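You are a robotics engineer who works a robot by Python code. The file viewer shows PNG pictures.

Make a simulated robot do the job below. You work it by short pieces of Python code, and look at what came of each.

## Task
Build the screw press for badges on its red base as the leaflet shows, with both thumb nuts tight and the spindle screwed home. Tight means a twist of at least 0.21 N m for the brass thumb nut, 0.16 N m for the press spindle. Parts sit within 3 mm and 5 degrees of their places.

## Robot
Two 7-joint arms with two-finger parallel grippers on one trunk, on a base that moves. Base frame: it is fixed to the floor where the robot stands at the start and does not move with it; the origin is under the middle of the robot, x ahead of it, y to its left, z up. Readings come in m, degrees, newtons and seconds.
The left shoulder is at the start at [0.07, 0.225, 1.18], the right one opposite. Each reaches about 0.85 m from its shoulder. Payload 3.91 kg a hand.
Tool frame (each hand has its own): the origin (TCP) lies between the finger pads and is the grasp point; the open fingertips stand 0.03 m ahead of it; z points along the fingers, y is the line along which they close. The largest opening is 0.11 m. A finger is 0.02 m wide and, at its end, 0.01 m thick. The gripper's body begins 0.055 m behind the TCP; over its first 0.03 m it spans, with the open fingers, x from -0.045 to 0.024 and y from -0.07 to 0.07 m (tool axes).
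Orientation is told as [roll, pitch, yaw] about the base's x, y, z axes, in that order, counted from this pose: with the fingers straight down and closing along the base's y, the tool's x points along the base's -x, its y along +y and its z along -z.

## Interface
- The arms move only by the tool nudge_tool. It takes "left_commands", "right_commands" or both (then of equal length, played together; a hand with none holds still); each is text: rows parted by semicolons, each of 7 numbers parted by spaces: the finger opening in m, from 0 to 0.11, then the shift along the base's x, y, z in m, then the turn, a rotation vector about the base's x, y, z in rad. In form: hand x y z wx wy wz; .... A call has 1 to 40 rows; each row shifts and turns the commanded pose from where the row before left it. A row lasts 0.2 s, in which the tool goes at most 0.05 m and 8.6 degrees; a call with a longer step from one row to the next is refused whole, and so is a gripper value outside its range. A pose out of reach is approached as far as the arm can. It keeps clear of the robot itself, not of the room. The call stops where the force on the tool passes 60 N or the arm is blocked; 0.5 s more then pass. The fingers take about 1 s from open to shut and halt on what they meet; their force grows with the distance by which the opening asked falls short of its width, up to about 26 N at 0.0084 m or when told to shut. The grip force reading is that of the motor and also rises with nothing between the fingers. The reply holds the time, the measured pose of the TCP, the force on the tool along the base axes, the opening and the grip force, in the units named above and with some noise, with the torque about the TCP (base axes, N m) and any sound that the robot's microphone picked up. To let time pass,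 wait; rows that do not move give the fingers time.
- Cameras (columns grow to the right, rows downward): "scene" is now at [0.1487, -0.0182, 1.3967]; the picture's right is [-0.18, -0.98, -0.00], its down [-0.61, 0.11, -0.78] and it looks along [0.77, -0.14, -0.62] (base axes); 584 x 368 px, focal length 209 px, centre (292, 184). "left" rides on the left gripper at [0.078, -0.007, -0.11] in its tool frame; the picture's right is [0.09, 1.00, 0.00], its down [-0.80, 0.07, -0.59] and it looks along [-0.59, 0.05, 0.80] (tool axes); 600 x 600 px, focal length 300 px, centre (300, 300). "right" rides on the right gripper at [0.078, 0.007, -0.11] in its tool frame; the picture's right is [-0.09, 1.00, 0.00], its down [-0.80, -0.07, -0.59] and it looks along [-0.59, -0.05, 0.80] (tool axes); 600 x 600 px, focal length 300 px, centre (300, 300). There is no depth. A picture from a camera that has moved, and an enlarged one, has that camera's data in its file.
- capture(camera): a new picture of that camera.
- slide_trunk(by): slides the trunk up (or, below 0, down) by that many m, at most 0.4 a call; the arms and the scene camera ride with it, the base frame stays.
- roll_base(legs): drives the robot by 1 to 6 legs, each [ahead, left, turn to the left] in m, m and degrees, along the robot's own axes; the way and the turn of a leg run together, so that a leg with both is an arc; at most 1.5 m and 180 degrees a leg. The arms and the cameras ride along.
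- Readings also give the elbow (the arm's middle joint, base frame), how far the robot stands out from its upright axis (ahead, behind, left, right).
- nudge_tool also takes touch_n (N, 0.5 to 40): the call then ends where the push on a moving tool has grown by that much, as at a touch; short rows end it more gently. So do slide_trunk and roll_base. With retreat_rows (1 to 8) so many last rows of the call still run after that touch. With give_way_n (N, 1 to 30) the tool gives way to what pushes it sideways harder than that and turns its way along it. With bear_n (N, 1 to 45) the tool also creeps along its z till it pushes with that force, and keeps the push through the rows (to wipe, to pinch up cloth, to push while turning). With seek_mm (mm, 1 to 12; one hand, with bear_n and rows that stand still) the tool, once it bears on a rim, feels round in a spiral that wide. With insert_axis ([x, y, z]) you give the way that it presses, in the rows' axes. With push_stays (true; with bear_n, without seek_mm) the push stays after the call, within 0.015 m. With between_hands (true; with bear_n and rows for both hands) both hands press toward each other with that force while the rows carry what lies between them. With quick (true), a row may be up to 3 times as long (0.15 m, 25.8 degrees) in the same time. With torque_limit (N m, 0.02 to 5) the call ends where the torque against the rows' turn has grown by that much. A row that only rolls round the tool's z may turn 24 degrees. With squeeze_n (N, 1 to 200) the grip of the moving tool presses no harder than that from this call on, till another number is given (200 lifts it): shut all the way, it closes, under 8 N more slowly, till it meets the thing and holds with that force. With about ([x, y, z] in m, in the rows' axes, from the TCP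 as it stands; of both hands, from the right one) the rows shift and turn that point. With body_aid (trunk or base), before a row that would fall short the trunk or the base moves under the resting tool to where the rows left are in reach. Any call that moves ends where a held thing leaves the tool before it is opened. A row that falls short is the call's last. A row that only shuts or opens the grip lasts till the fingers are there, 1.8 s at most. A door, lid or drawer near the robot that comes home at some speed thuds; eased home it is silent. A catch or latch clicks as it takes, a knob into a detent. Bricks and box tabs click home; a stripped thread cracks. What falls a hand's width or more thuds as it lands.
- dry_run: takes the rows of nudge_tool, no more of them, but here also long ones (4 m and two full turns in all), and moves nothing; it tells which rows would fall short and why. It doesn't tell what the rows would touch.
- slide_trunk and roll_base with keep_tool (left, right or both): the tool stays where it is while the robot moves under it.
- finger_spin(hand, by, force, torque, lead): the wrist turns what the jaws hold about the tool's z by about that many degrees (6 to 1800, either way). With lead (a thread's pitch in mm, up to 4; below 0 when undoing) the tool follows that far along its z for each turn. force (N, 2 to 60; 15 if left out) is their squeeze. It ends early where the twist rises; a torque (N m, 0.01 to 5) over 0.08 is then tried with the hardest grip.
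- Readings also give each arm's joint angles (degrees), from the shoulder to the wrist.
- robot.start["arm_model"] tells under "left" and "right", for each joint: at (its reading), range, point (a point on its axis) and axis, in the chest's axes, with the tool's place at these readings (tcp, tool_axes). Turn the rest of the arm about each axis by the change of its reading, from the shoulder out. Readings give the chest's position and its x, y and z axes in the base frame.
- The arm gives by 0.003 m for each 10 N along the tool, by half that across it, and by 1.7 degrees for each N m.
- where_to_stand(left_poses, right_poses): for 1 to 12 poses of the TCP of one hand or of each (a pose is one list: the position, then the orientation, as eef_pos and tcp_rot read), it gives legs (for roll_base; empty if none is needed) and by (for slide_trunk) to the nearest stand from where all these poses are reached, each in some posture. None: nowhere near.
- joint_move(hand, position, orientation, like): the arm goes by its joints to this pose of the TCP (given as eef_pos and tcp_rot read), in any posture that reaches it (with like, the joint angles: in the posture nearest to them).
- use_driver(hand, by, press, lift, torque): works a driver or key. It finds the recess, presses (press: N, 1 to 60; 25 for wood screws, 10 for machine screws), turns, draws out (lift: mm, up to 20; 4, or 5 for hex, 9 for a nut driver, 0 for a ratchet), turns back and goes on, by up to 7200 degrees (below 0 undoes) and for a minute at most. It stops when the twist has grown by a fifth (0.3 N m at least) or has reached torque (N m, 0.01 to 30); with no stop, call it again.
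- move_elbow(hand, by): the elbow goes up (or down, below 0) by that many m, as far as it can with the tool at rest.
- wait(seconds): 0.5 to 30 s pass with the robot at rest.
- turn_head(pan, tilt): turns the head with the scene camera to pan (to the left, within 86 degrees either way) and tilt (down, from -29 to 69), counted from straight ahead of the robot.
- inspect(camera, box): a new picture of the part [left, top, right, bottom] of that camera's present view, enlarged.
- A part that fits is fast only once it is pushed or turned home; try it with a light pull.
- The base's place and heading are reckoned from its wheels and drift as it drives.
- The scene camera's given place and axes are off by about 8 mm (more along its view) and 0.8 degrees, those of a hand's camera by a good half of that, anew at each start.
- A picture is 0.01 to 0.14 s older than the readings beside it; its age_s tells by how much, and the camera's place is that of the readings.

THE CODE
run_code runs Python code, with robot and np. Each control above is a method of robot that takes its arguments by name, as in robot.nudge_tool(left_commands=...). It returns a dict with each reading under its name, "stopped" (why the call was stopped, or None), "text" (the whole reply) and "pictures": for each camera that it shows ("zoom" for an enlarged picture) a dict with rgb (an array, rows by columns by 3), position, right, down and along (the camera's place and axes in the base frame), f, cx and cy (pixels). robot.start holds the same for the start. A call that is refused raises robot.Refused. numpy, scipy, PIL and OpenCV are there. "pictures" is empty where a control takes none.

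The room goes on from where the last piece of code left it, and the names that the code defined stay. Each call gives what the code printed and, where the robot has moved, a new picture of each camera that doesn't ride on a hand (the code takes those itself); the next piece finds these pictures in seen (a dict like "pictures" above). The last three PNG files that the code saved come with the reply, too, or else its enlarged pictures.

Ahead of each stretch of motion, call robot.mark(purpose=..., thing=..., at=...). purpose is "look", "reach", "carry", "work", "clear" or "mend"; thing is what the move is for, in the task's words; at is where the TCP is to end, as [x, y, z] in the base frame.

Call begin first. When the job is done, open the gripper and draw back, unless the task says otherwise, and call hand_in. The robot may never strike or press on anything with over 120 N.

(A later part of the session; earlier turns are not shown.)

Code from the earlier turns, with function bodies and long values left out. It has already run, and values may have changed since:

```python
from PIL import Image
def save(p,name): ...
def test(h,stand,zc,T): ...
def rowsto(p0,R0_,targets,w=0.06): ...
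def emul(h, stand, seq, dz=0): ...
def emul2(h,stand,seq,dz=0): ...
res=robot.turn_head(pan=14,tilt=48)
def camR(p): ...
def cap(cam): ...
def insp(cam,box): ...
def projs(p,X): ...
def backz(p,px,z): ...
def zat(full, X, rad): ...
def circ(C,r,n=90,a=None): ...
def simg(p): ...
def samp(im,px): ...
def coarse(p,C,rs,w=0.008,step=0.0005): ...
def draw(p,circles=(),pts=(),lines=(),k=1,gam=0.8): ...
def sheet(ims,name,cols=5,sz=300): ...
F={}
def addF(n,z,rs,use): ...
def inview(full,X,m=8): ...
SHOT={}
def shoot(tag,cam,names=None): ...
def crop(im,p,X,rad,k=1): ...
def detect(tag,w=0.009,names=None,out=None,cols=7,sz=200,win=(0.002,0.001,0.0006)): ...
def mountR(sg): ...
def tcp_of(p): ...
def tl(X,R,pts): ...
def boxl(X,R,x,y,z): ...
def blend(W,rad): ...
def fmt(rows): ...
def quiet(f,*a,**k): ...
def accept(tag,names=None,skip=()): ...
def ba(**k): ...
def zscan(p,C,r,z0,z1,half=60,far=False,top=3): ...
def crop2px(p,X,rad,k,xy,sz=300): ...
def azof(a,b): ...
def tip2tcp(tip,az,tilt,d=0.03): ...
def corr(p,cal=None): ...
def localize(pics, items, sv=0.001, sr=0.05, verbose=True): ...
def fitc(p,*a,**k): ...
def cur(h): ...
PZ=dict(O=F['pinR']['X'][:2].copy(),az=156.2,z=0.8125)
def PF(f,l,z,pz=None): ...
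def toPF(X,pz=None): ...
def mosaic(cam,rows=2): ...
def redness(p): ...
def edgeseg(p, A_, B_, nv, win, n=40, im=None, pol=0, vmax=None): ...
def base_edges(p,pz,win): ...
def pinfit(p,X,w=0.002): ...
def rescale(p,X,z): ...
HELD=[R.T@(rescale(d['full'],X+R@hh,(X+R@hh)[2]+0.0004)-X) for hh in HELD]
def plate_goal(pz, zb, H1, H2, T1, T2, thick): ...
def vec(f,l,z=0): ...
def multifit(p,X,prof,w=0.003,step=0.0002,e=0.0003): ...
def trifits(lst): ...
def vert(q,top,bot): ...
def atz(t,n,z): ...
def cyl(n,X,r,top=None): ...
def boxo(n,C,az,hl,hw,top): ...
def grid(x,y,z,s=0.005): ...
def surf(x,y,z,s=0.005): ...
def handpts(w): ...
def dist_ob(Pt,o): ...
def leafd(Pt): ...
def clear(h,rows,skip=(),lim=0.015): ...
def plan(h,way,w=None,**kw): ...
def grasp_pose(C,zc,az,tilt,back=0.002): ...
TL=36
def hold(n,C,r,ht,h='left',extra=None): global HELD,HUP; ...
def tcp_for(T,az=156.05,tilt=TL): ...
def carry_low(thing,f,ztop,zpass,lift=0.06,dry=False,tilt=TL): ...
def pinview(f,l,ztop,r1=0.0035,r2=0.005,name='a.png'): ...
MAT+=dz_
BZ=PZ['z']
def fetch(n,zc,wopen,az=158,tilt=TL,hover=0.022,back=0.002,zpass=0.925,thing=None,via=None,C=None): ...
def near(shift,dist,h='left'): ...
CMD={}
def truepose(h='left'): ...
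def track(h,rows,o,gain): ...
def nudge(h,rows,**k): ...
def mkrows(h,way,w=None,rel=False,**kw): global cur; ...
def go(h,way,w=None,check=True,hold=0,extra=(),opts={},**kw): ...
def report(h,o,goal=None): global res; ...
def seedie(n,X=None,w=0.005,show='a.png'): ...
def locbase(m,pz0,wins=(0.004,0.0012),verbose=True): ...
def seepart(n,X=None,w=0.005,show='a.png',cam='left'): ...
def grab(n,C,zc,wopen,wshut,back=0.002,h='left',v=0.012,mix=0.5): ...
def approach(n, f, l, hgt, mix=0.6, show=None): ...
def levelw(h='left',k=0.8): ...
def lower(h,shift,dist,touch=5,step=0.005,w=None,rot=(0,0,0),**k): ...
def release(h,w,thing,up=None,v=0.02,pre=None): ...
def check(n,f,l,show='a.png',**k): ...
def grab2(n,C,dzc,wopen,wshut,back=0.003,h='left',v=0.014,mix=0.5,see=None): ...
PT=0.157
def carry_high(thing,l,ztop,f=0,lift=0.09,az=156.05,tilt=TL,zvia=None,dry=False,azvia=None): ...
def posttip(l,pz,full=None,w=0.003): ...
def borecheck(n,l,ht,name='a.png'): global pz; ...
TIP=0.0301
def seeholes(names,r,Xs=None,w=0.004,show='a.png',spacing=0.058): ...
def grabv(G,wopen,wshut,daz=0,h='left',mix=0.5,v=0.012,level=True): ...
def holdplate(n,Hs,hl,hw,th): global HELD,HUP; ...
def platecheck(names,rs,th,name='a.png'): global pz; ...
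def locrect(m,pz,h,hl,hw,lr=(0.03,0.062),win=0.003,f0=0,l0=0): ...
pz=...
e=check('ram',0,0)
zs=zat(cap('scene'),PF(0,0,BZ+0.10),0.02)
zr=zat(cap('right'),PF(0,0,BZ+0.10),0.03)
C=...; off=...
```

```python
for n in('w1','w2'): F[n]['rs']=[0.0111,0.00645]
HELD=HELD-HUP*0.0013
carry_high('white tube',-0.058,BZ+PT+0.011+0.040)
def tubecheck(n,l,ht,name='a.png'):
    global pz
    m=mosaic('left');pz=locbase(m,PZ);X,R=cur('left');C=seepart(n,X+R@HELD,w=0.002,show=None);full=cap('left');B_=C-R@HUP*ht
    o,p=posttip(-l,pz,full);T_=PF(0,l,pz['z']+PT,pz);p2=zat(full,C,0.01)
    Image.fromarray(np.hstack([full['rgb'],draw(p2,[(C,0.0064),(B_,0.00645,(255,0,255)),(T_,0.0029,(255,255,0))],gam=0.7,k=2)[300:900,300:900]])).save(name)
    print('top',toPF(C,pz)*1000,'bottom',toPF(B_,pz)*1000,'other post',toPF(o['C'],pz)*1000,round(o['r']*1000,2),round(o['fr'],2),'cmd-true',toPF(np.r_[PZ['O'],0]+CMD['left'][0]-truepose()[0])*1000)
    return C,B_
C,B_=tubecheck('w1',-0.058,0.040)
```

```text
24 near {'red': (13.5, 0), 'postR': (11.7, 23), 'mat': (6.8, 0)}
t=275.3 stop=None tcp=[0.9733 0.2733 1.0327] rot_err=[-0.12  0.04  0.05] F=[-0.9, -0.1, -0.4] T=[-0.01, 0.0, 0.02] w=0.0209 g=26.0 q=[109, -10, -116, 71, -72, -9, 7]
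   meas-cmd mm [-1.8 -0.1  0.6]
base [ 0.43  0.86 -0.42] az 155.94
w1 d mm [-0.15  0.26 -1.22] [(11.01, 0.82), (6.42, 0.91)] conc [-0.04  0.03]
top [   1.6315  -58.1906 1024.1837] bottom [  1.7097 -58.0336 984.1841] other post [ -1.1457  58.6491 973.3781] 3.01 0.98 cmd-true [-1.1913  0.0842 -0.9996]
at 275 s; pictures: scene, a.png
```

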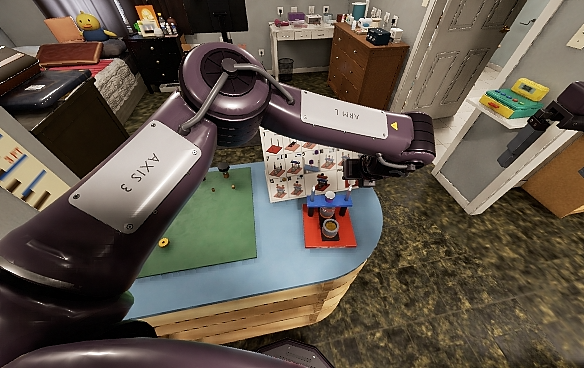

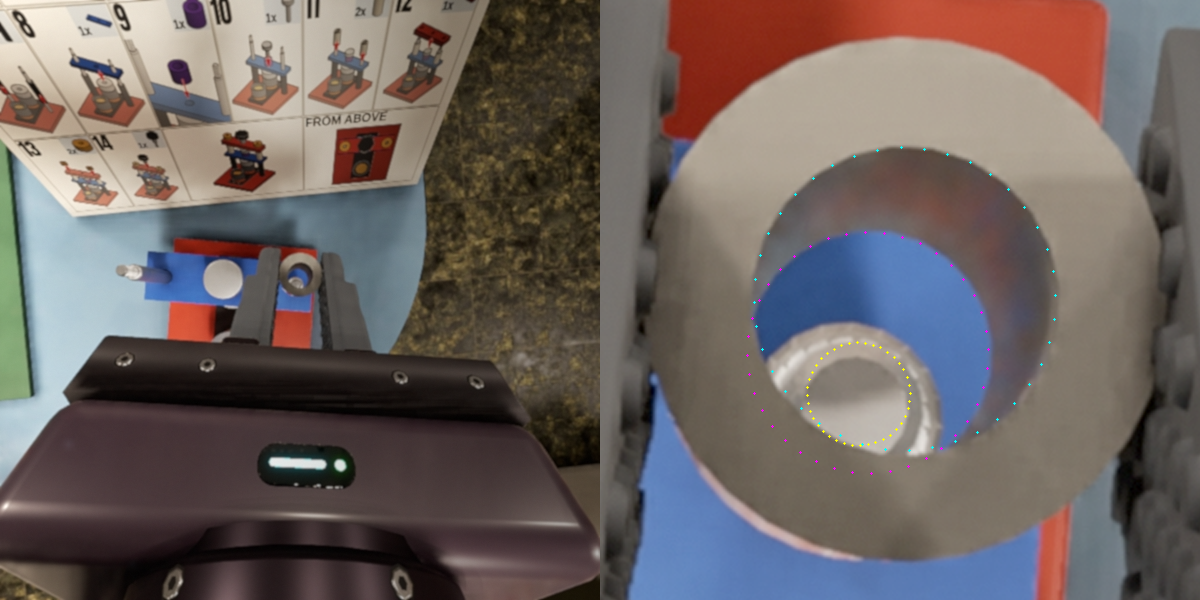

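```python
lower('left',vec(-0.0021,0.0001),C[2]-pz['z']-0.1245+0.002,touch=7,step=0.006)
m=mosaic('left');pz=locbase(m,PZ);X,R=cur('left');C=X+R@HELD;print(toPF(C,pz)*1000,(C[2]-pz['z'])*1000)
Image.fromarray(draw(m,[(C,0.011)])[350:1150,400:1400]).save('a.png')
```

```text
t=279.8 stop=stopped in row 16 (left hand): the force on the tool changed tcp=[0.9757 0.2731 0.9489] F=[-0.3, -0.3, -0.5] T=[0.03, -0.01, -0.02] w=0.0209 g=25.9 q=[99, -12, -120, 67, -68, -16, 7]
   meas-cmd mm [-1.3  0.7  0. ]
   moved mm [  2.3  -0.2 -83.8]
base [ 0.79  0.49 -0.91] az 156.03
[ -1.2693 -58.4025 941.6017] 125.70709927993917
at 280 s; pictures: scene, a.png
```

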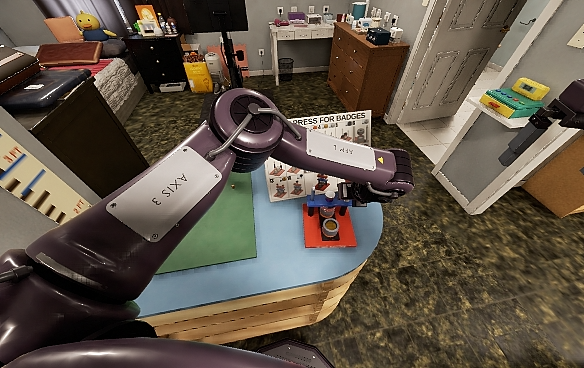

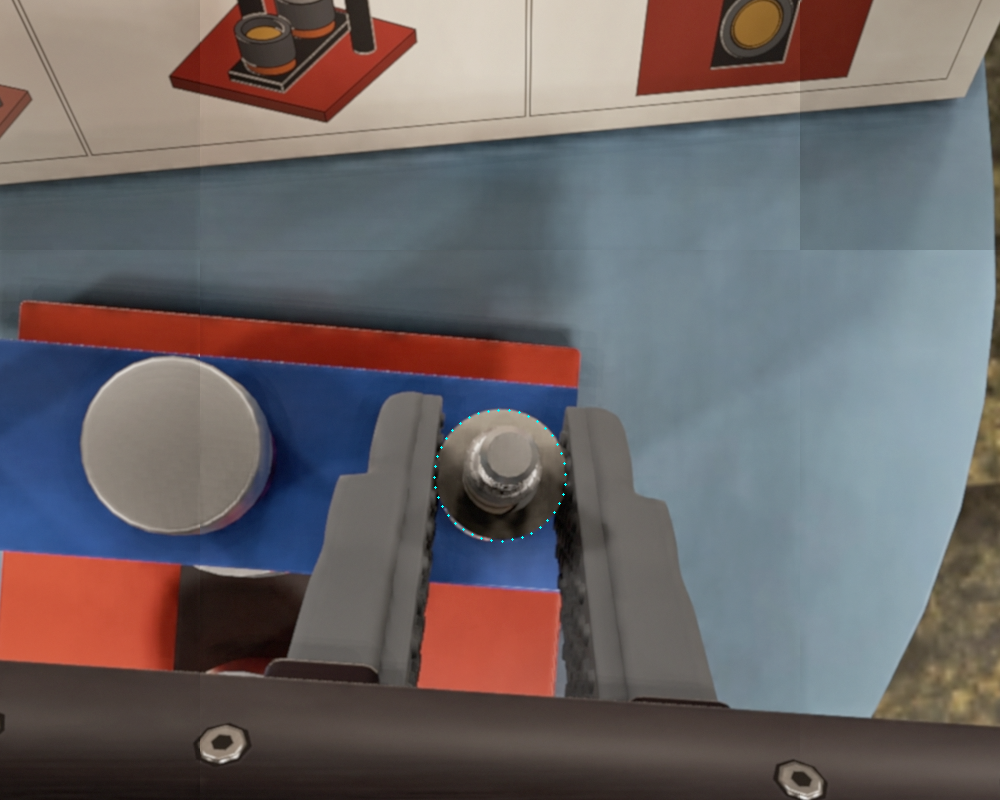

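```python
cyl('wR',PF(0,-0.058,BZ+0.1245),0.011)
for p in SHOT['L22'].values(): p['fix']=np.r_[-off*[1,1,0],0,0,0]
detect('L22',w=0.004,names=['red1','red2','red3'])
release('left',0.034,'white tube',vec(-0.026,0,0.036))
if fetch('w2',F['w2']['X'][2]-0.024,0.044,az=168,thing='white tube',hover=0.034,back=0.003,via=[(*PF(-0.08,-0.02,0.995),156.05,TL,0.034),(*PF(-0.085,0.17,0.99),156.05,TL,0.04)]):
    C=seepart('w2',show='b.png')
    grab2('w2',C,0.024,0.044,0.010)
    C=seepart('w2');hold('w2',C,0.011,0.040)
```

```text
L22 red1 d=[-0.3 -0.5] r=6.42 fr=1.00
L22 red2 d=[ 0.  -0.7] r=5.45 fr=1.00
L22 red3 d=[ 0.2 -0.8] r=6.45 fr=1.00
t=281.9 stop=None tcp=[0.9983 0.2627 0.9839] F=[0.1, -0.1, 0.0] T=[0.01, 0.01, 0.0] w=0.0337 g=0.0 q=[103, -11, -116, 74, -73, -15, 11]
   meas-cmd mm [-2.   0.7 -0.8]
near {'w2': (14.3, 20), 'postR': (13.6, 0)}
t=287.4 stop=None tcp=[ 0.8118 -0.4049  0.8852] rot_err=[ 0.06 -0.07  0.15] F=[0.1, 1.1, -0.1] T=[0.02, -0.02, 0.03] w=0.0437 g=0.1 q=[99, 131, -126, 116, -27, -20, -93]
   meas-cmd mm [-2.4  0.7 -2.6]
w2 d mm [-0.33  0.94  0.16] [(11.11, 1.0), (5.99, 0.82)] conc [-0.33  0.23]
near {}
t=288.9 stop=None tcp=[ 0.8159 -0.4068  0.8562] F=[-0.8, 0.4, 0.0] T=[0.01, 0.03, -0.01] w=0.0437 g=0.1 q=[100, 130, -133, 113, -21, -20, -95]
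   meas-cmd mm [ 0.5 -1.3  0.1]
w2 d mm [ 0.79 -0.14  0.91] [(11.17, 0.84), (6.5, 0.93)] conc [ 0.04 -0.05]
   left over [-0.7  0.9 -1.3]
t=289.9 stop=None tcp=[ 0.8142 -0.4046  0.8544] F=[0.0, 0.3, -0.4] T=[-0.01, 0.0, 0.01] w=0.0207 g=25.5 q=[100, 129, -133, 113, -21, -20, -95]
   meas-cmd mm [-0.5  0.1 -0.5]
w2 d mm [-0.11  1.04  0.81] [(11.16, 0.84), (6.48, 0.89)] conc [ 0.05 -0.14]
held [ 5.68  0.02 12.1 ]
at 290 s; pictures: scene, b.png, a.png
```

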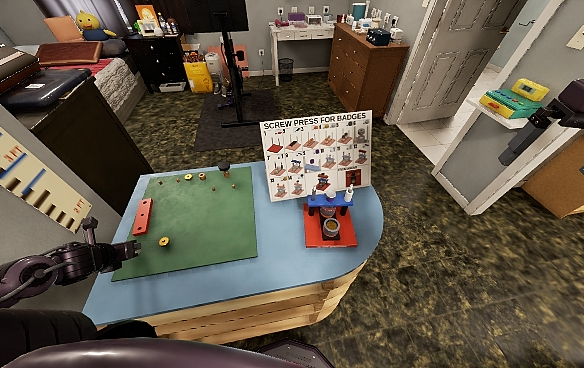

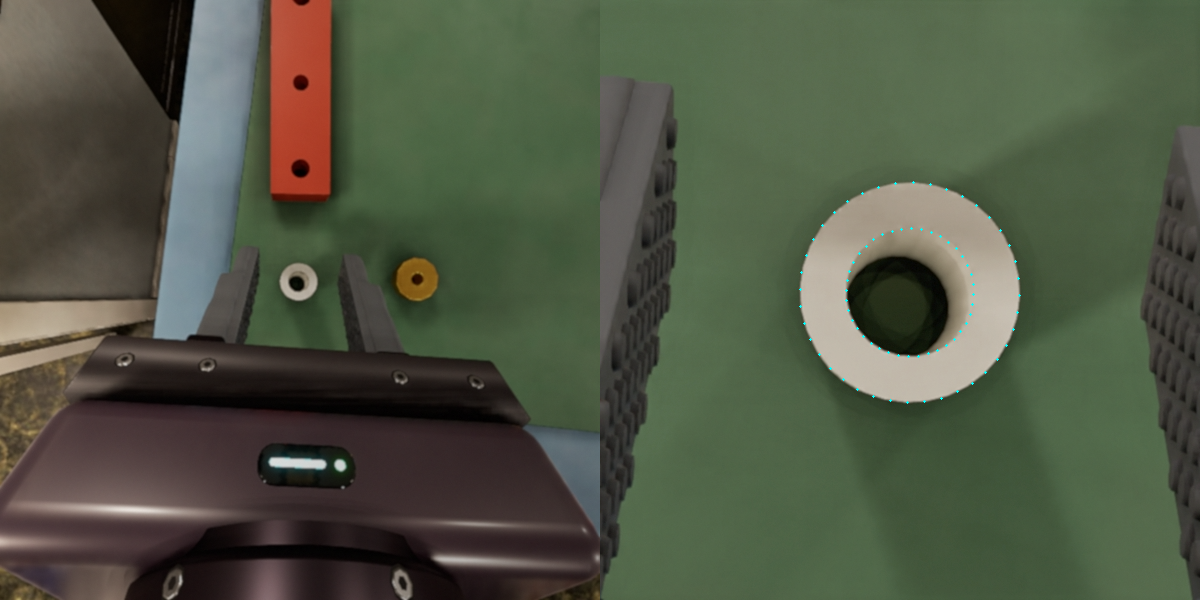

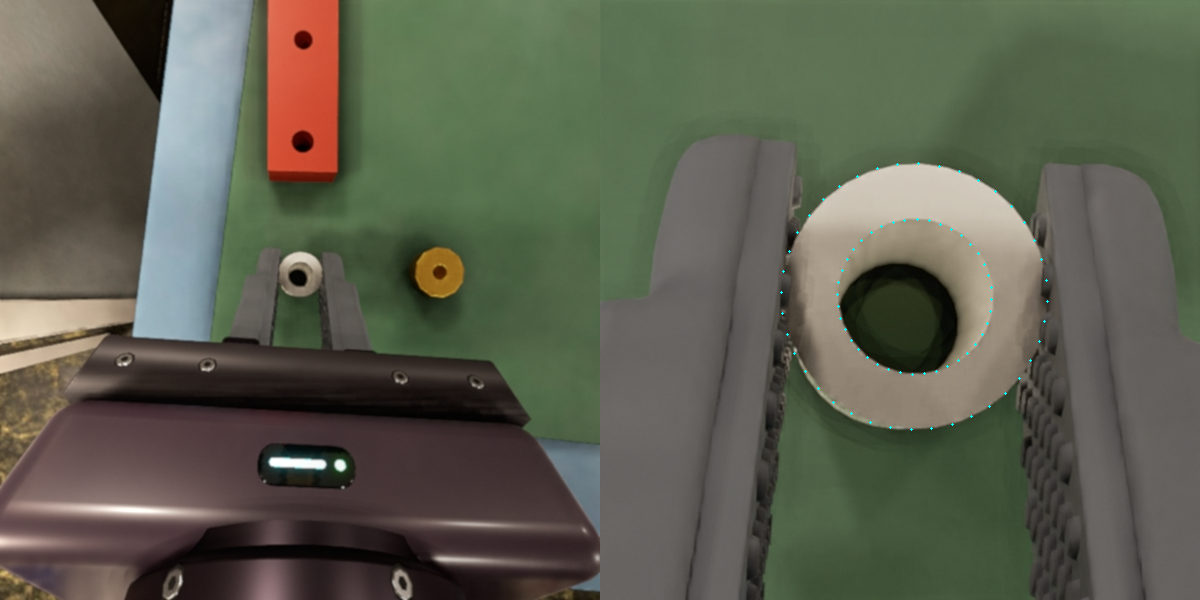

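```python
NUTV=zat(cap('left'),F['nut1']['X'],0.02);save(NUTV,'b.png')
HELD=HELD-HUP*0.001
carry_high('white tube',0.058,BZ+PT+0.011+0.040,f=-0.0007)
C,B_=tubecheck('w2',0.058,0.040)
```

```text
22 near {'postL': (11.5, 21), 'mat': (4.9, 0)}
t=295.4 stop=None tcp=[0.9252 0.1662 1.0283] rot_err=[ 0.08  0.14 -0.12] F=[-0.5, 0.2, -0.8] T=[0.02, 0.01, -0.01] w=0.0207 g=25.8 q=[111, 12, -116, 98, -72, -18, 10]
   meas-cmd mm [0. 0. 0.]
base [0.63 0.84 0.46] az 155.9
w2 d mm [-0.09  0.15  0.01] [(11.1, 0.88), (6.48, 0.94)] conc [-0.06  0.04]
top [   1.9272   59.1288 1020.8517] bottom [  2.0391  59.1609 980.8518] other post [ -0.1074 -57.6524 974.2557] 2.96 0.97 cmd-true [0.6259 0.8375 0.4557]
at 295 s; pictures: scene, b.png, a.png
```

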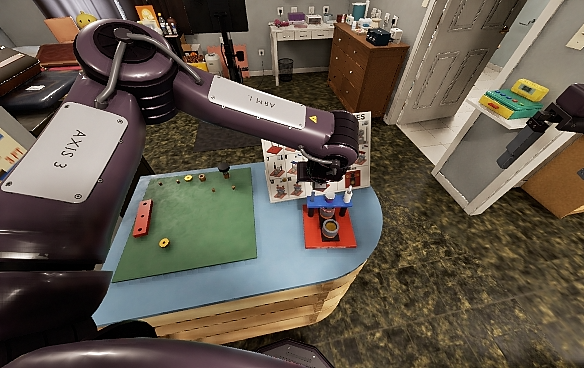

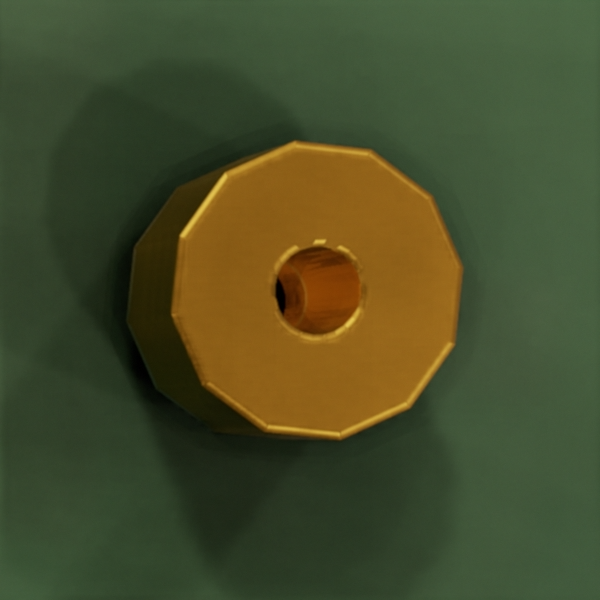

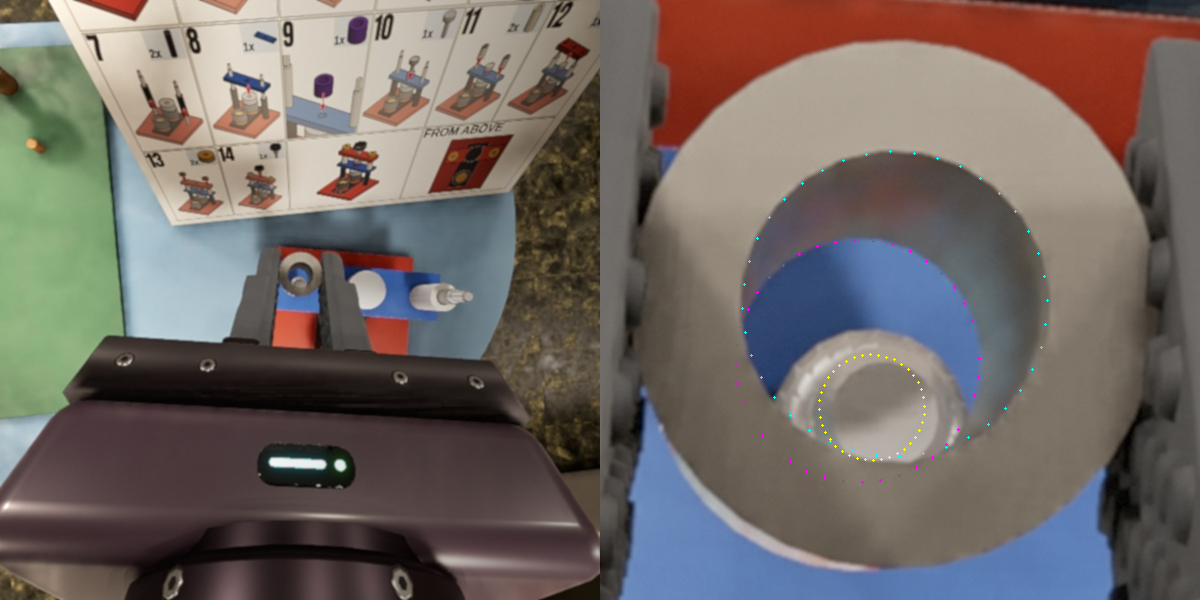

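```python
near(vec(-0.0014,-0.0013),0.003)
C,B_=tubecheck('w2',0.058,0.040)
```

```text
t=296.3 stop=None tcp=[0.9289 0.1689 1.0284] F=[0.5, 0.1, 0.2] T=[-0.02, 0.03, -0.01] w=0.0207 g=25.6 q=[111, 11, -116, 97, -72, -18, 10]
   meas-cmd mm [1.5 1.6 2.5]
base [0.68 0.18 0.83] az 155.97
w2 d mm [-0.09  0.16  0.01] [(11.1, 0.88), (6.49, 0.9)] conc [-0.07  0.06]
top [  -0.3373   55.8996 1020.9679] bottom [ -0.1836  55.9089 980.9682] other post [ -0.2909 -57.5237 974.6288] 2.96 0.96 cmd-true [ 1.4009  2.2568 -1.656 ]
at 296 s; pictures: scene, a.png
```

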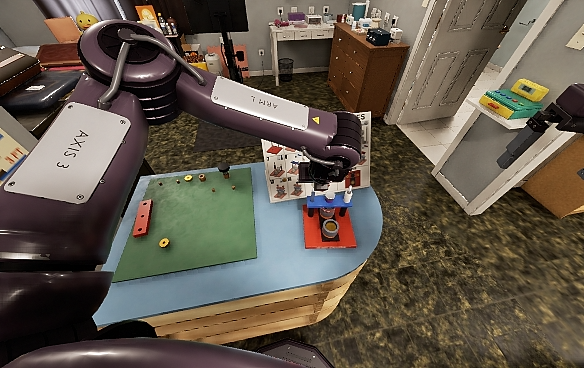

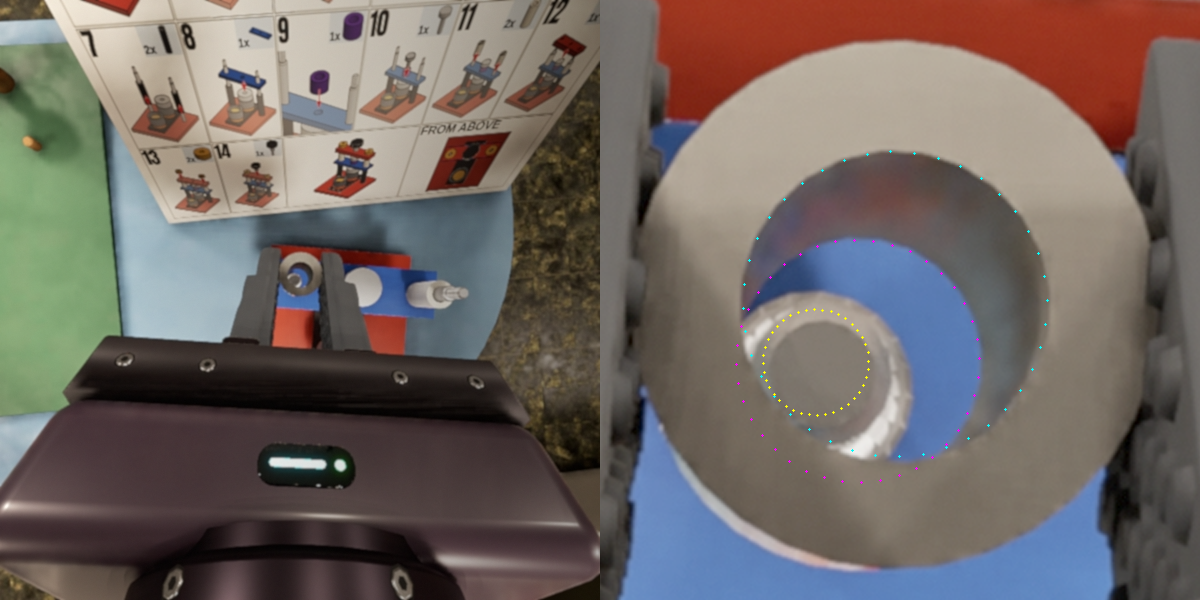

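```python
CMD['left'][0]=truepose()[0]
lower('left',vec(-0.0003,0.0014),C[2]-pz['z']-0.1245+0.002,touch=7,step=0.006)
m=mosaic('left');pz=locbase(m,PZ);X,R=cur('left');C=X+R@HELD;print(toPF(C,pz)*1000,(C[2]-pz['z'])*1000)
Image.fromarray(draw(m,[(C,0.011)])[350:1150,400:1400]).save('a.png')
```

```text
t=300.1 stop=None tcp=[0.9287 0.1691 0.9476] F=[-0.1, -0.4, -0.1] T=[-0.02, 0.04, 0.03] w=0.0207 g=26.0 q=[103, 8, -122, 93, -65, -25, 10]
   meas-cmd mm [-0.5  1.4  0.7]
   moved mm [ -0.2   0.3 -80.8]
base [ 1.07 -1.09  0.48] az 155.96
[ -0.6105  57.0859 940.1721] 122.89403309335644
at 300 s; pictures: scene, a.png
```

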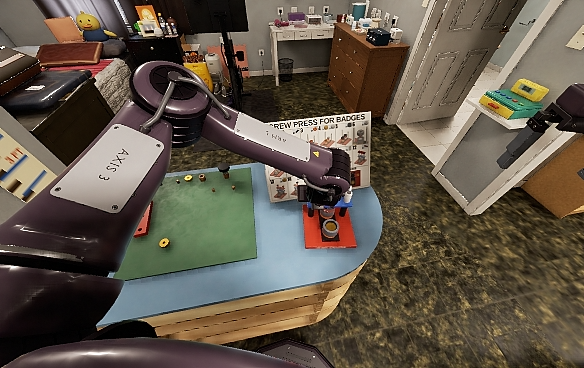

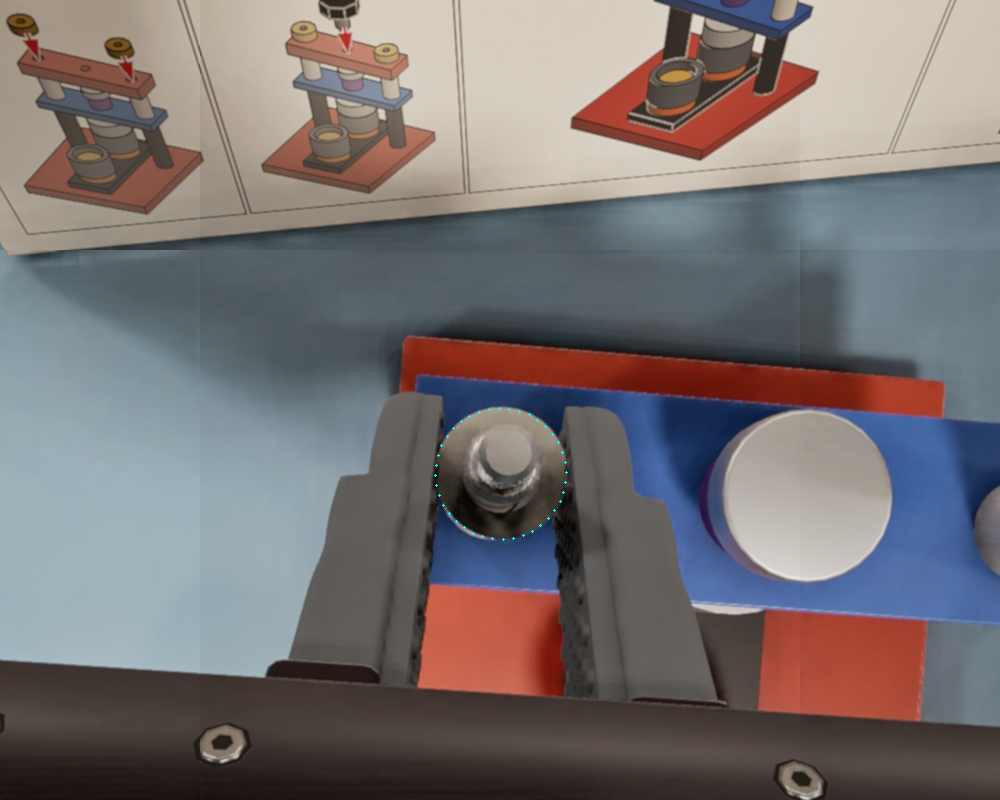

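```python
cyl('wL',PF(0,0.058,BZ+0.1245),0.011)
release('left',0.034,'white tube',vec(-0.026,0,0.036))
for n in('red1','red2','red3'): F[n]['X']+=[0,-0.0007,0]
azr=azof(F['red1']['X'],F['red3']['X']);G=np.r_[F['red2']['X'][:2],MAT+0.004+TIP];print(azr,G)
way=[(*PF(-0.06,0.15,0.99),157,32,0.04),(*(G+[0.02,0.03,0.10]),172,5,0.060),(*(G+[0,0,0.055]),azr,0,0.060),(*(G+[0,0,0.027]),azr,0,0.060)]
plan('left',way,rad=0.04)
robot.mark(purpose='reach',thing='red top bar',at=G.tolist());go('left',way,rad=0.04)
Hs=seeholes(['red2','red3'],[0.0054,0.00645]);print([(h_-F[n]['X'])*1000 for h_,n in zip(Hs,['red2','red3'])])
```

```text
t=302.0 stop=None tcp=[0.9513 0.1575 0.9845] F=[0.0, 0.1, 0.1] T=[0.0, 0.02, -0.02] w=0.0337 g=0.1 q=[107, 9, -119, 100, -71, -22, 16]
   meas-cmd mm [-1.3  0.3  1.3]
172.21771132036596 [ 0.6686 -0.3828  0.8412]
19 rows; near: {'postL': (8.9, 0)} every row is in reach
t=307.1 stop=None tcp=[ 0.6676 -0.3826  0.8684] rot_err=[ 0.39 -0.11  0.09] F=[-0.1, 0.1, 0.0] T=[0.01, 0.02, -0.03] w=0.06 g=0.1 q=[89, 71, -121, 53, -63, 18, -72]
   meas-cmd mm [-1.   0.2  0.2]
holes dz -1.02 [(5.46, 1.0), (6.47, 1.0)] az 172.29
[array([-0.9901,  0.0019, -1.0194]), array([-1.0196, -0.067 , -1.0194])]
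at 307 s; pictures: scene, a.png
```

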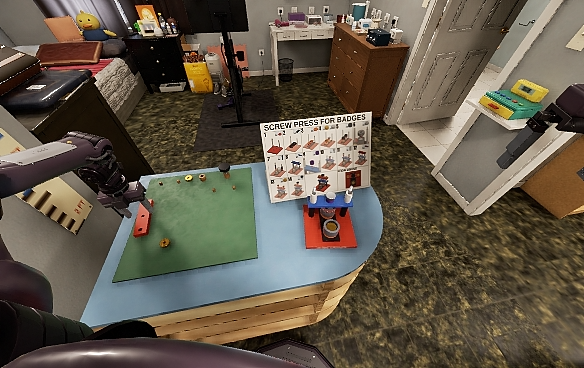

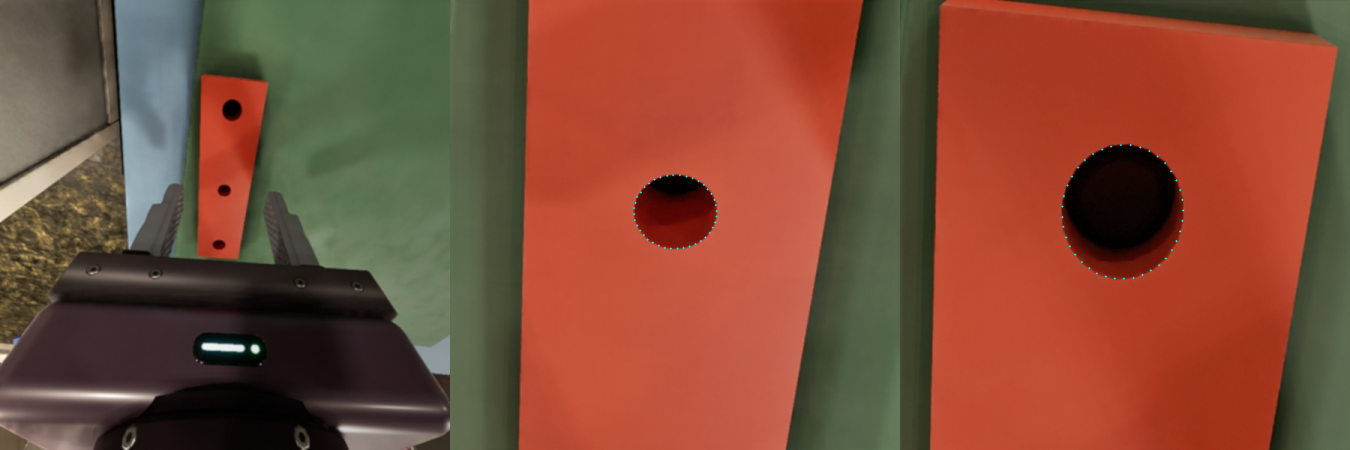

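```python
grabv(np.r_[Hs[0][:2],Hs[0][2]-0.013+TIP],0.060,0.026)
Hs=seeholes(['red2','red3'],[0.0054,0.00645],show='b.png');X,R=cur('left');HP=[R.T@(h_-X) for h_ in Hs];print(np.array(HP)*1000)
holdplate('red',Hs,0.075,0.020,0.017)
if res['left_width']>0.033:
    carry_high('red top bar',0,BZ+PT+0.011+0.017,az=66.05,tilt=0,lift=0.10,azvia=72)
    Hs=platecheck(['red2','red3'],[0.0054,0.00645],0.017)
```

```text
near {'mat': (3.9, 3)}
t=309.0 stop=None tcp=[ 0.6671 -0.3832  0.8403] F=[-0.3, 0.4, 0.7] T=[0.1, 0.19, -0.05] w=0.0401 g=25.8 q=[83, 68, -121, 50, -58, 21, -70]
   meas-cmd mm [-0.9 -0.2 -0.6]
holes dz -0.92 [(5.47, 1.0), (6.48, 1.0)] az 172.24
[[-1.1804  0.0816 16.1498]
 [56.8195  0.0699 16.0543]]
25 near {'postL': (9.6, 24), 'postR': (9.7, 24), 'mat': (4.1, 0)}
t=315.2 stop=None tcp=[0.9421 0.2285 1.0187] rot_err=[ 0.11 -0.04 -0.17] F=[-0.3, 0.1, -2.4] T=[-0.05, 0.0, 0.01] w=0.0401 g=25.8 q=[107, -6, -121, 53, -72, 33, -106]
   meas-cmd mm [0.4 2.4 0.7]
base [-0.54 -0.    0.59] az 155.87
holes dz -0.09 [(5.51, 1.0), (6.56, 0.99)] az 65.88
slip [array([-0.  , -0.  , -0.09]), array([ 0.01, -0.01, -0.09])]
holes f,l,h [array([  1.17,  -2.55, 185.2 ]), array([  1.2 , -60.55, 185.41])] yaw err 0.02
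at 315 s; pictures: scene, b.png, a.png
```

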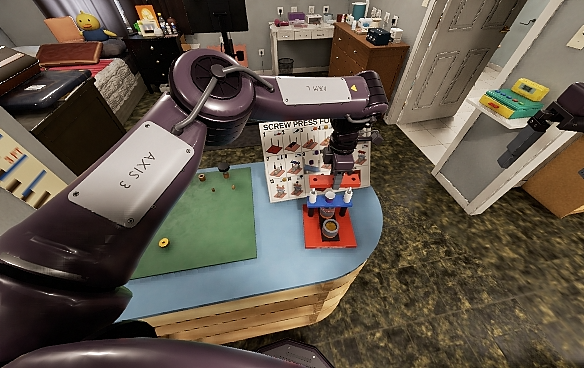

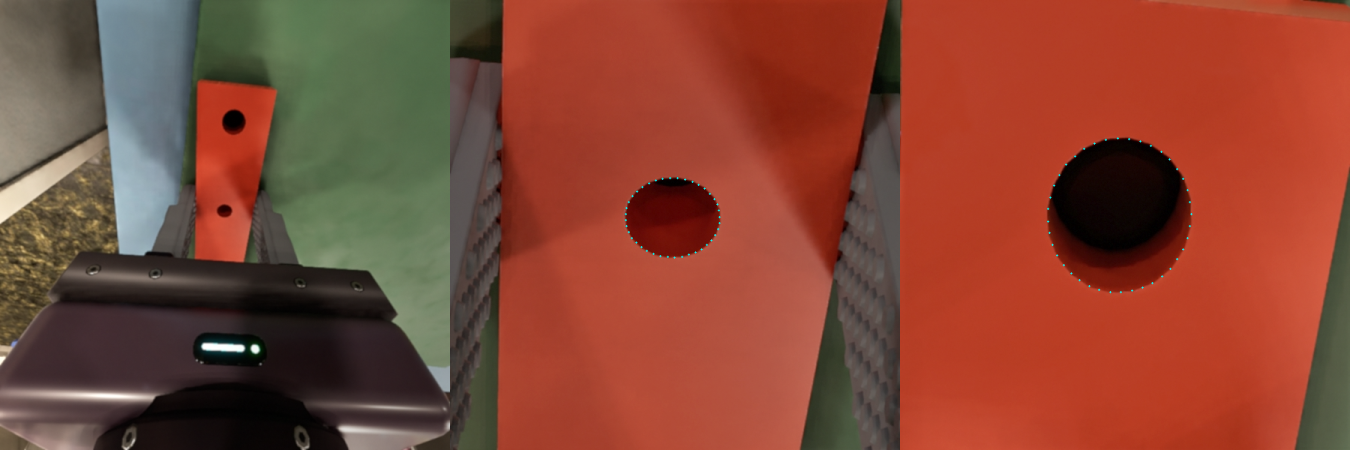

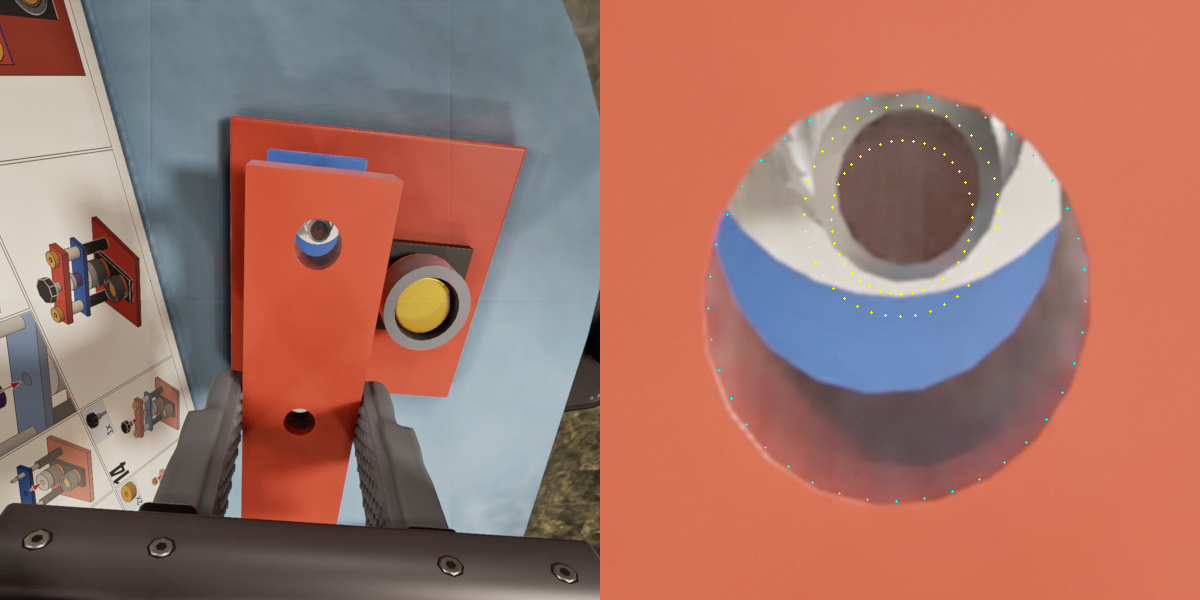

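```python
near(vec(-0.0012,0.0006),0.008)
def holevspost(name='a.png'):
    X,R=cur('left');Hs=[X+R@h_ for h_ in HP];full=cap('left');p2=zat(full,Hs[1],0.01)
    T_=PF(0,-0.058,BZ+PT);T2=multifit(p2,T_,[(0.00295,0),(0.004,-0.0011)],0.003,0.0002,0.0002);o=fitc(p2,T2,0.00295,(0.0005,0.0003))
    print('hole - post f,l,z',np.round((toPF(Hs[1])-toPF(o['C']))*1000,2),'r',o['r'],o['fr'],'az',azof(*Hs))
    Image.fromarray(draw(p2,[(Hs[1],0.00645),(o['C'],o['r'],(255,255,0))],gam=0.6,k=2)[300:900,300:900]).save(name);return toPF(Hs[1])-toPF(o['C'])
e=holevspost()
```

```text
t=316.1 stop=None tcp=[0.9436 0.2246 1.0102] F=[-0.1, -0.4, -2.0] T=[-0.01, 0.0, -0.02] w=0.0401 g=26.1 q=[106, -5, -121, 55, -72, 31, -104]
   meas-cmd mm [ 0.8 -0.4  0.1]
hole - post f,l,z [-2.28 -0.13 20.26] r 0.0029049431306105338 0.8222222222222222 az 65.89306494409945
at 316 s; pictures: scene, a.png
```

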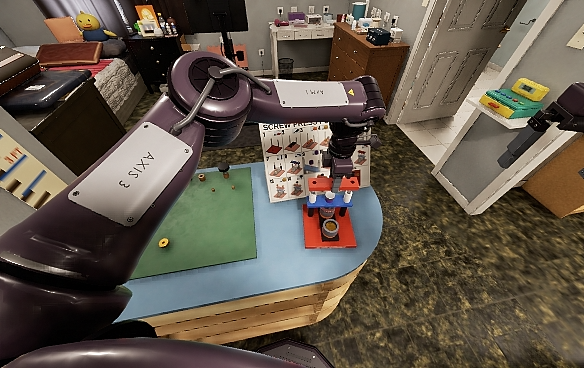

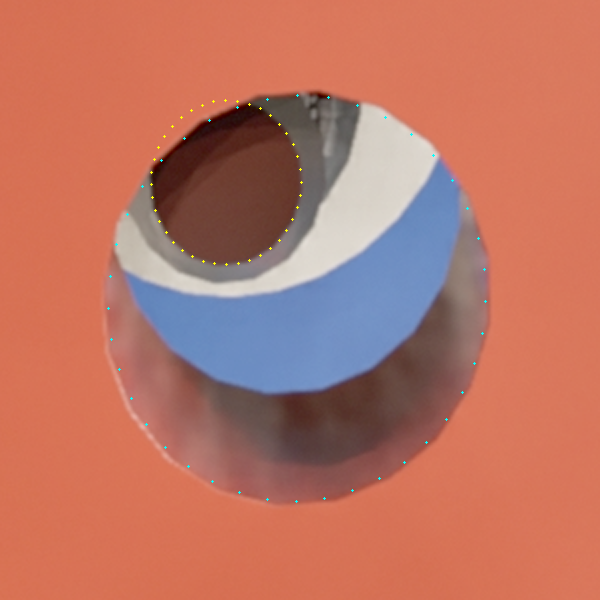

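```python
lower('left',vec(0.0017,0.0001),0.0203+0.157-0.1415+0.002,touch=7,step=0.004)
X,R=cur('left');Hs=[X+R@h_ for h_ in HP];print([np.round((toPF(h_)-[0,0,BZ])*1000,1) for h_ in Hs])
m=mosaic('left');Image.fromarray(draw(m,[(h_,0.0064) for h_ in Hs])[100:1100,400:1400]).save('a.png')
zs=zat(cap('scene'),PF(0,0,BZ+0.11),0.06);Image.fromarray(draw(zs,k=2,gam=1)).save('b.png')
```

```text
t=318.6 stop=None tcp=[0.9419 0.2255 0.9727] F=[1.7, 1.5, 2.7] T=[0.0, -0.09, 0.01] w=0.0401 g=26.5 q=[102, -5, -122, 53, -69, 29, -104]
   meas-cmd mm [ 0.7 -0.1  0.5]
   moved mm [ -1.7   0.9 -37.4]
[array([ -0.4,   0.3, 139.8]), array([ -0.5, -57.7, 140. ])]
at 319 s; pictures: scene, a.png, b.png
```

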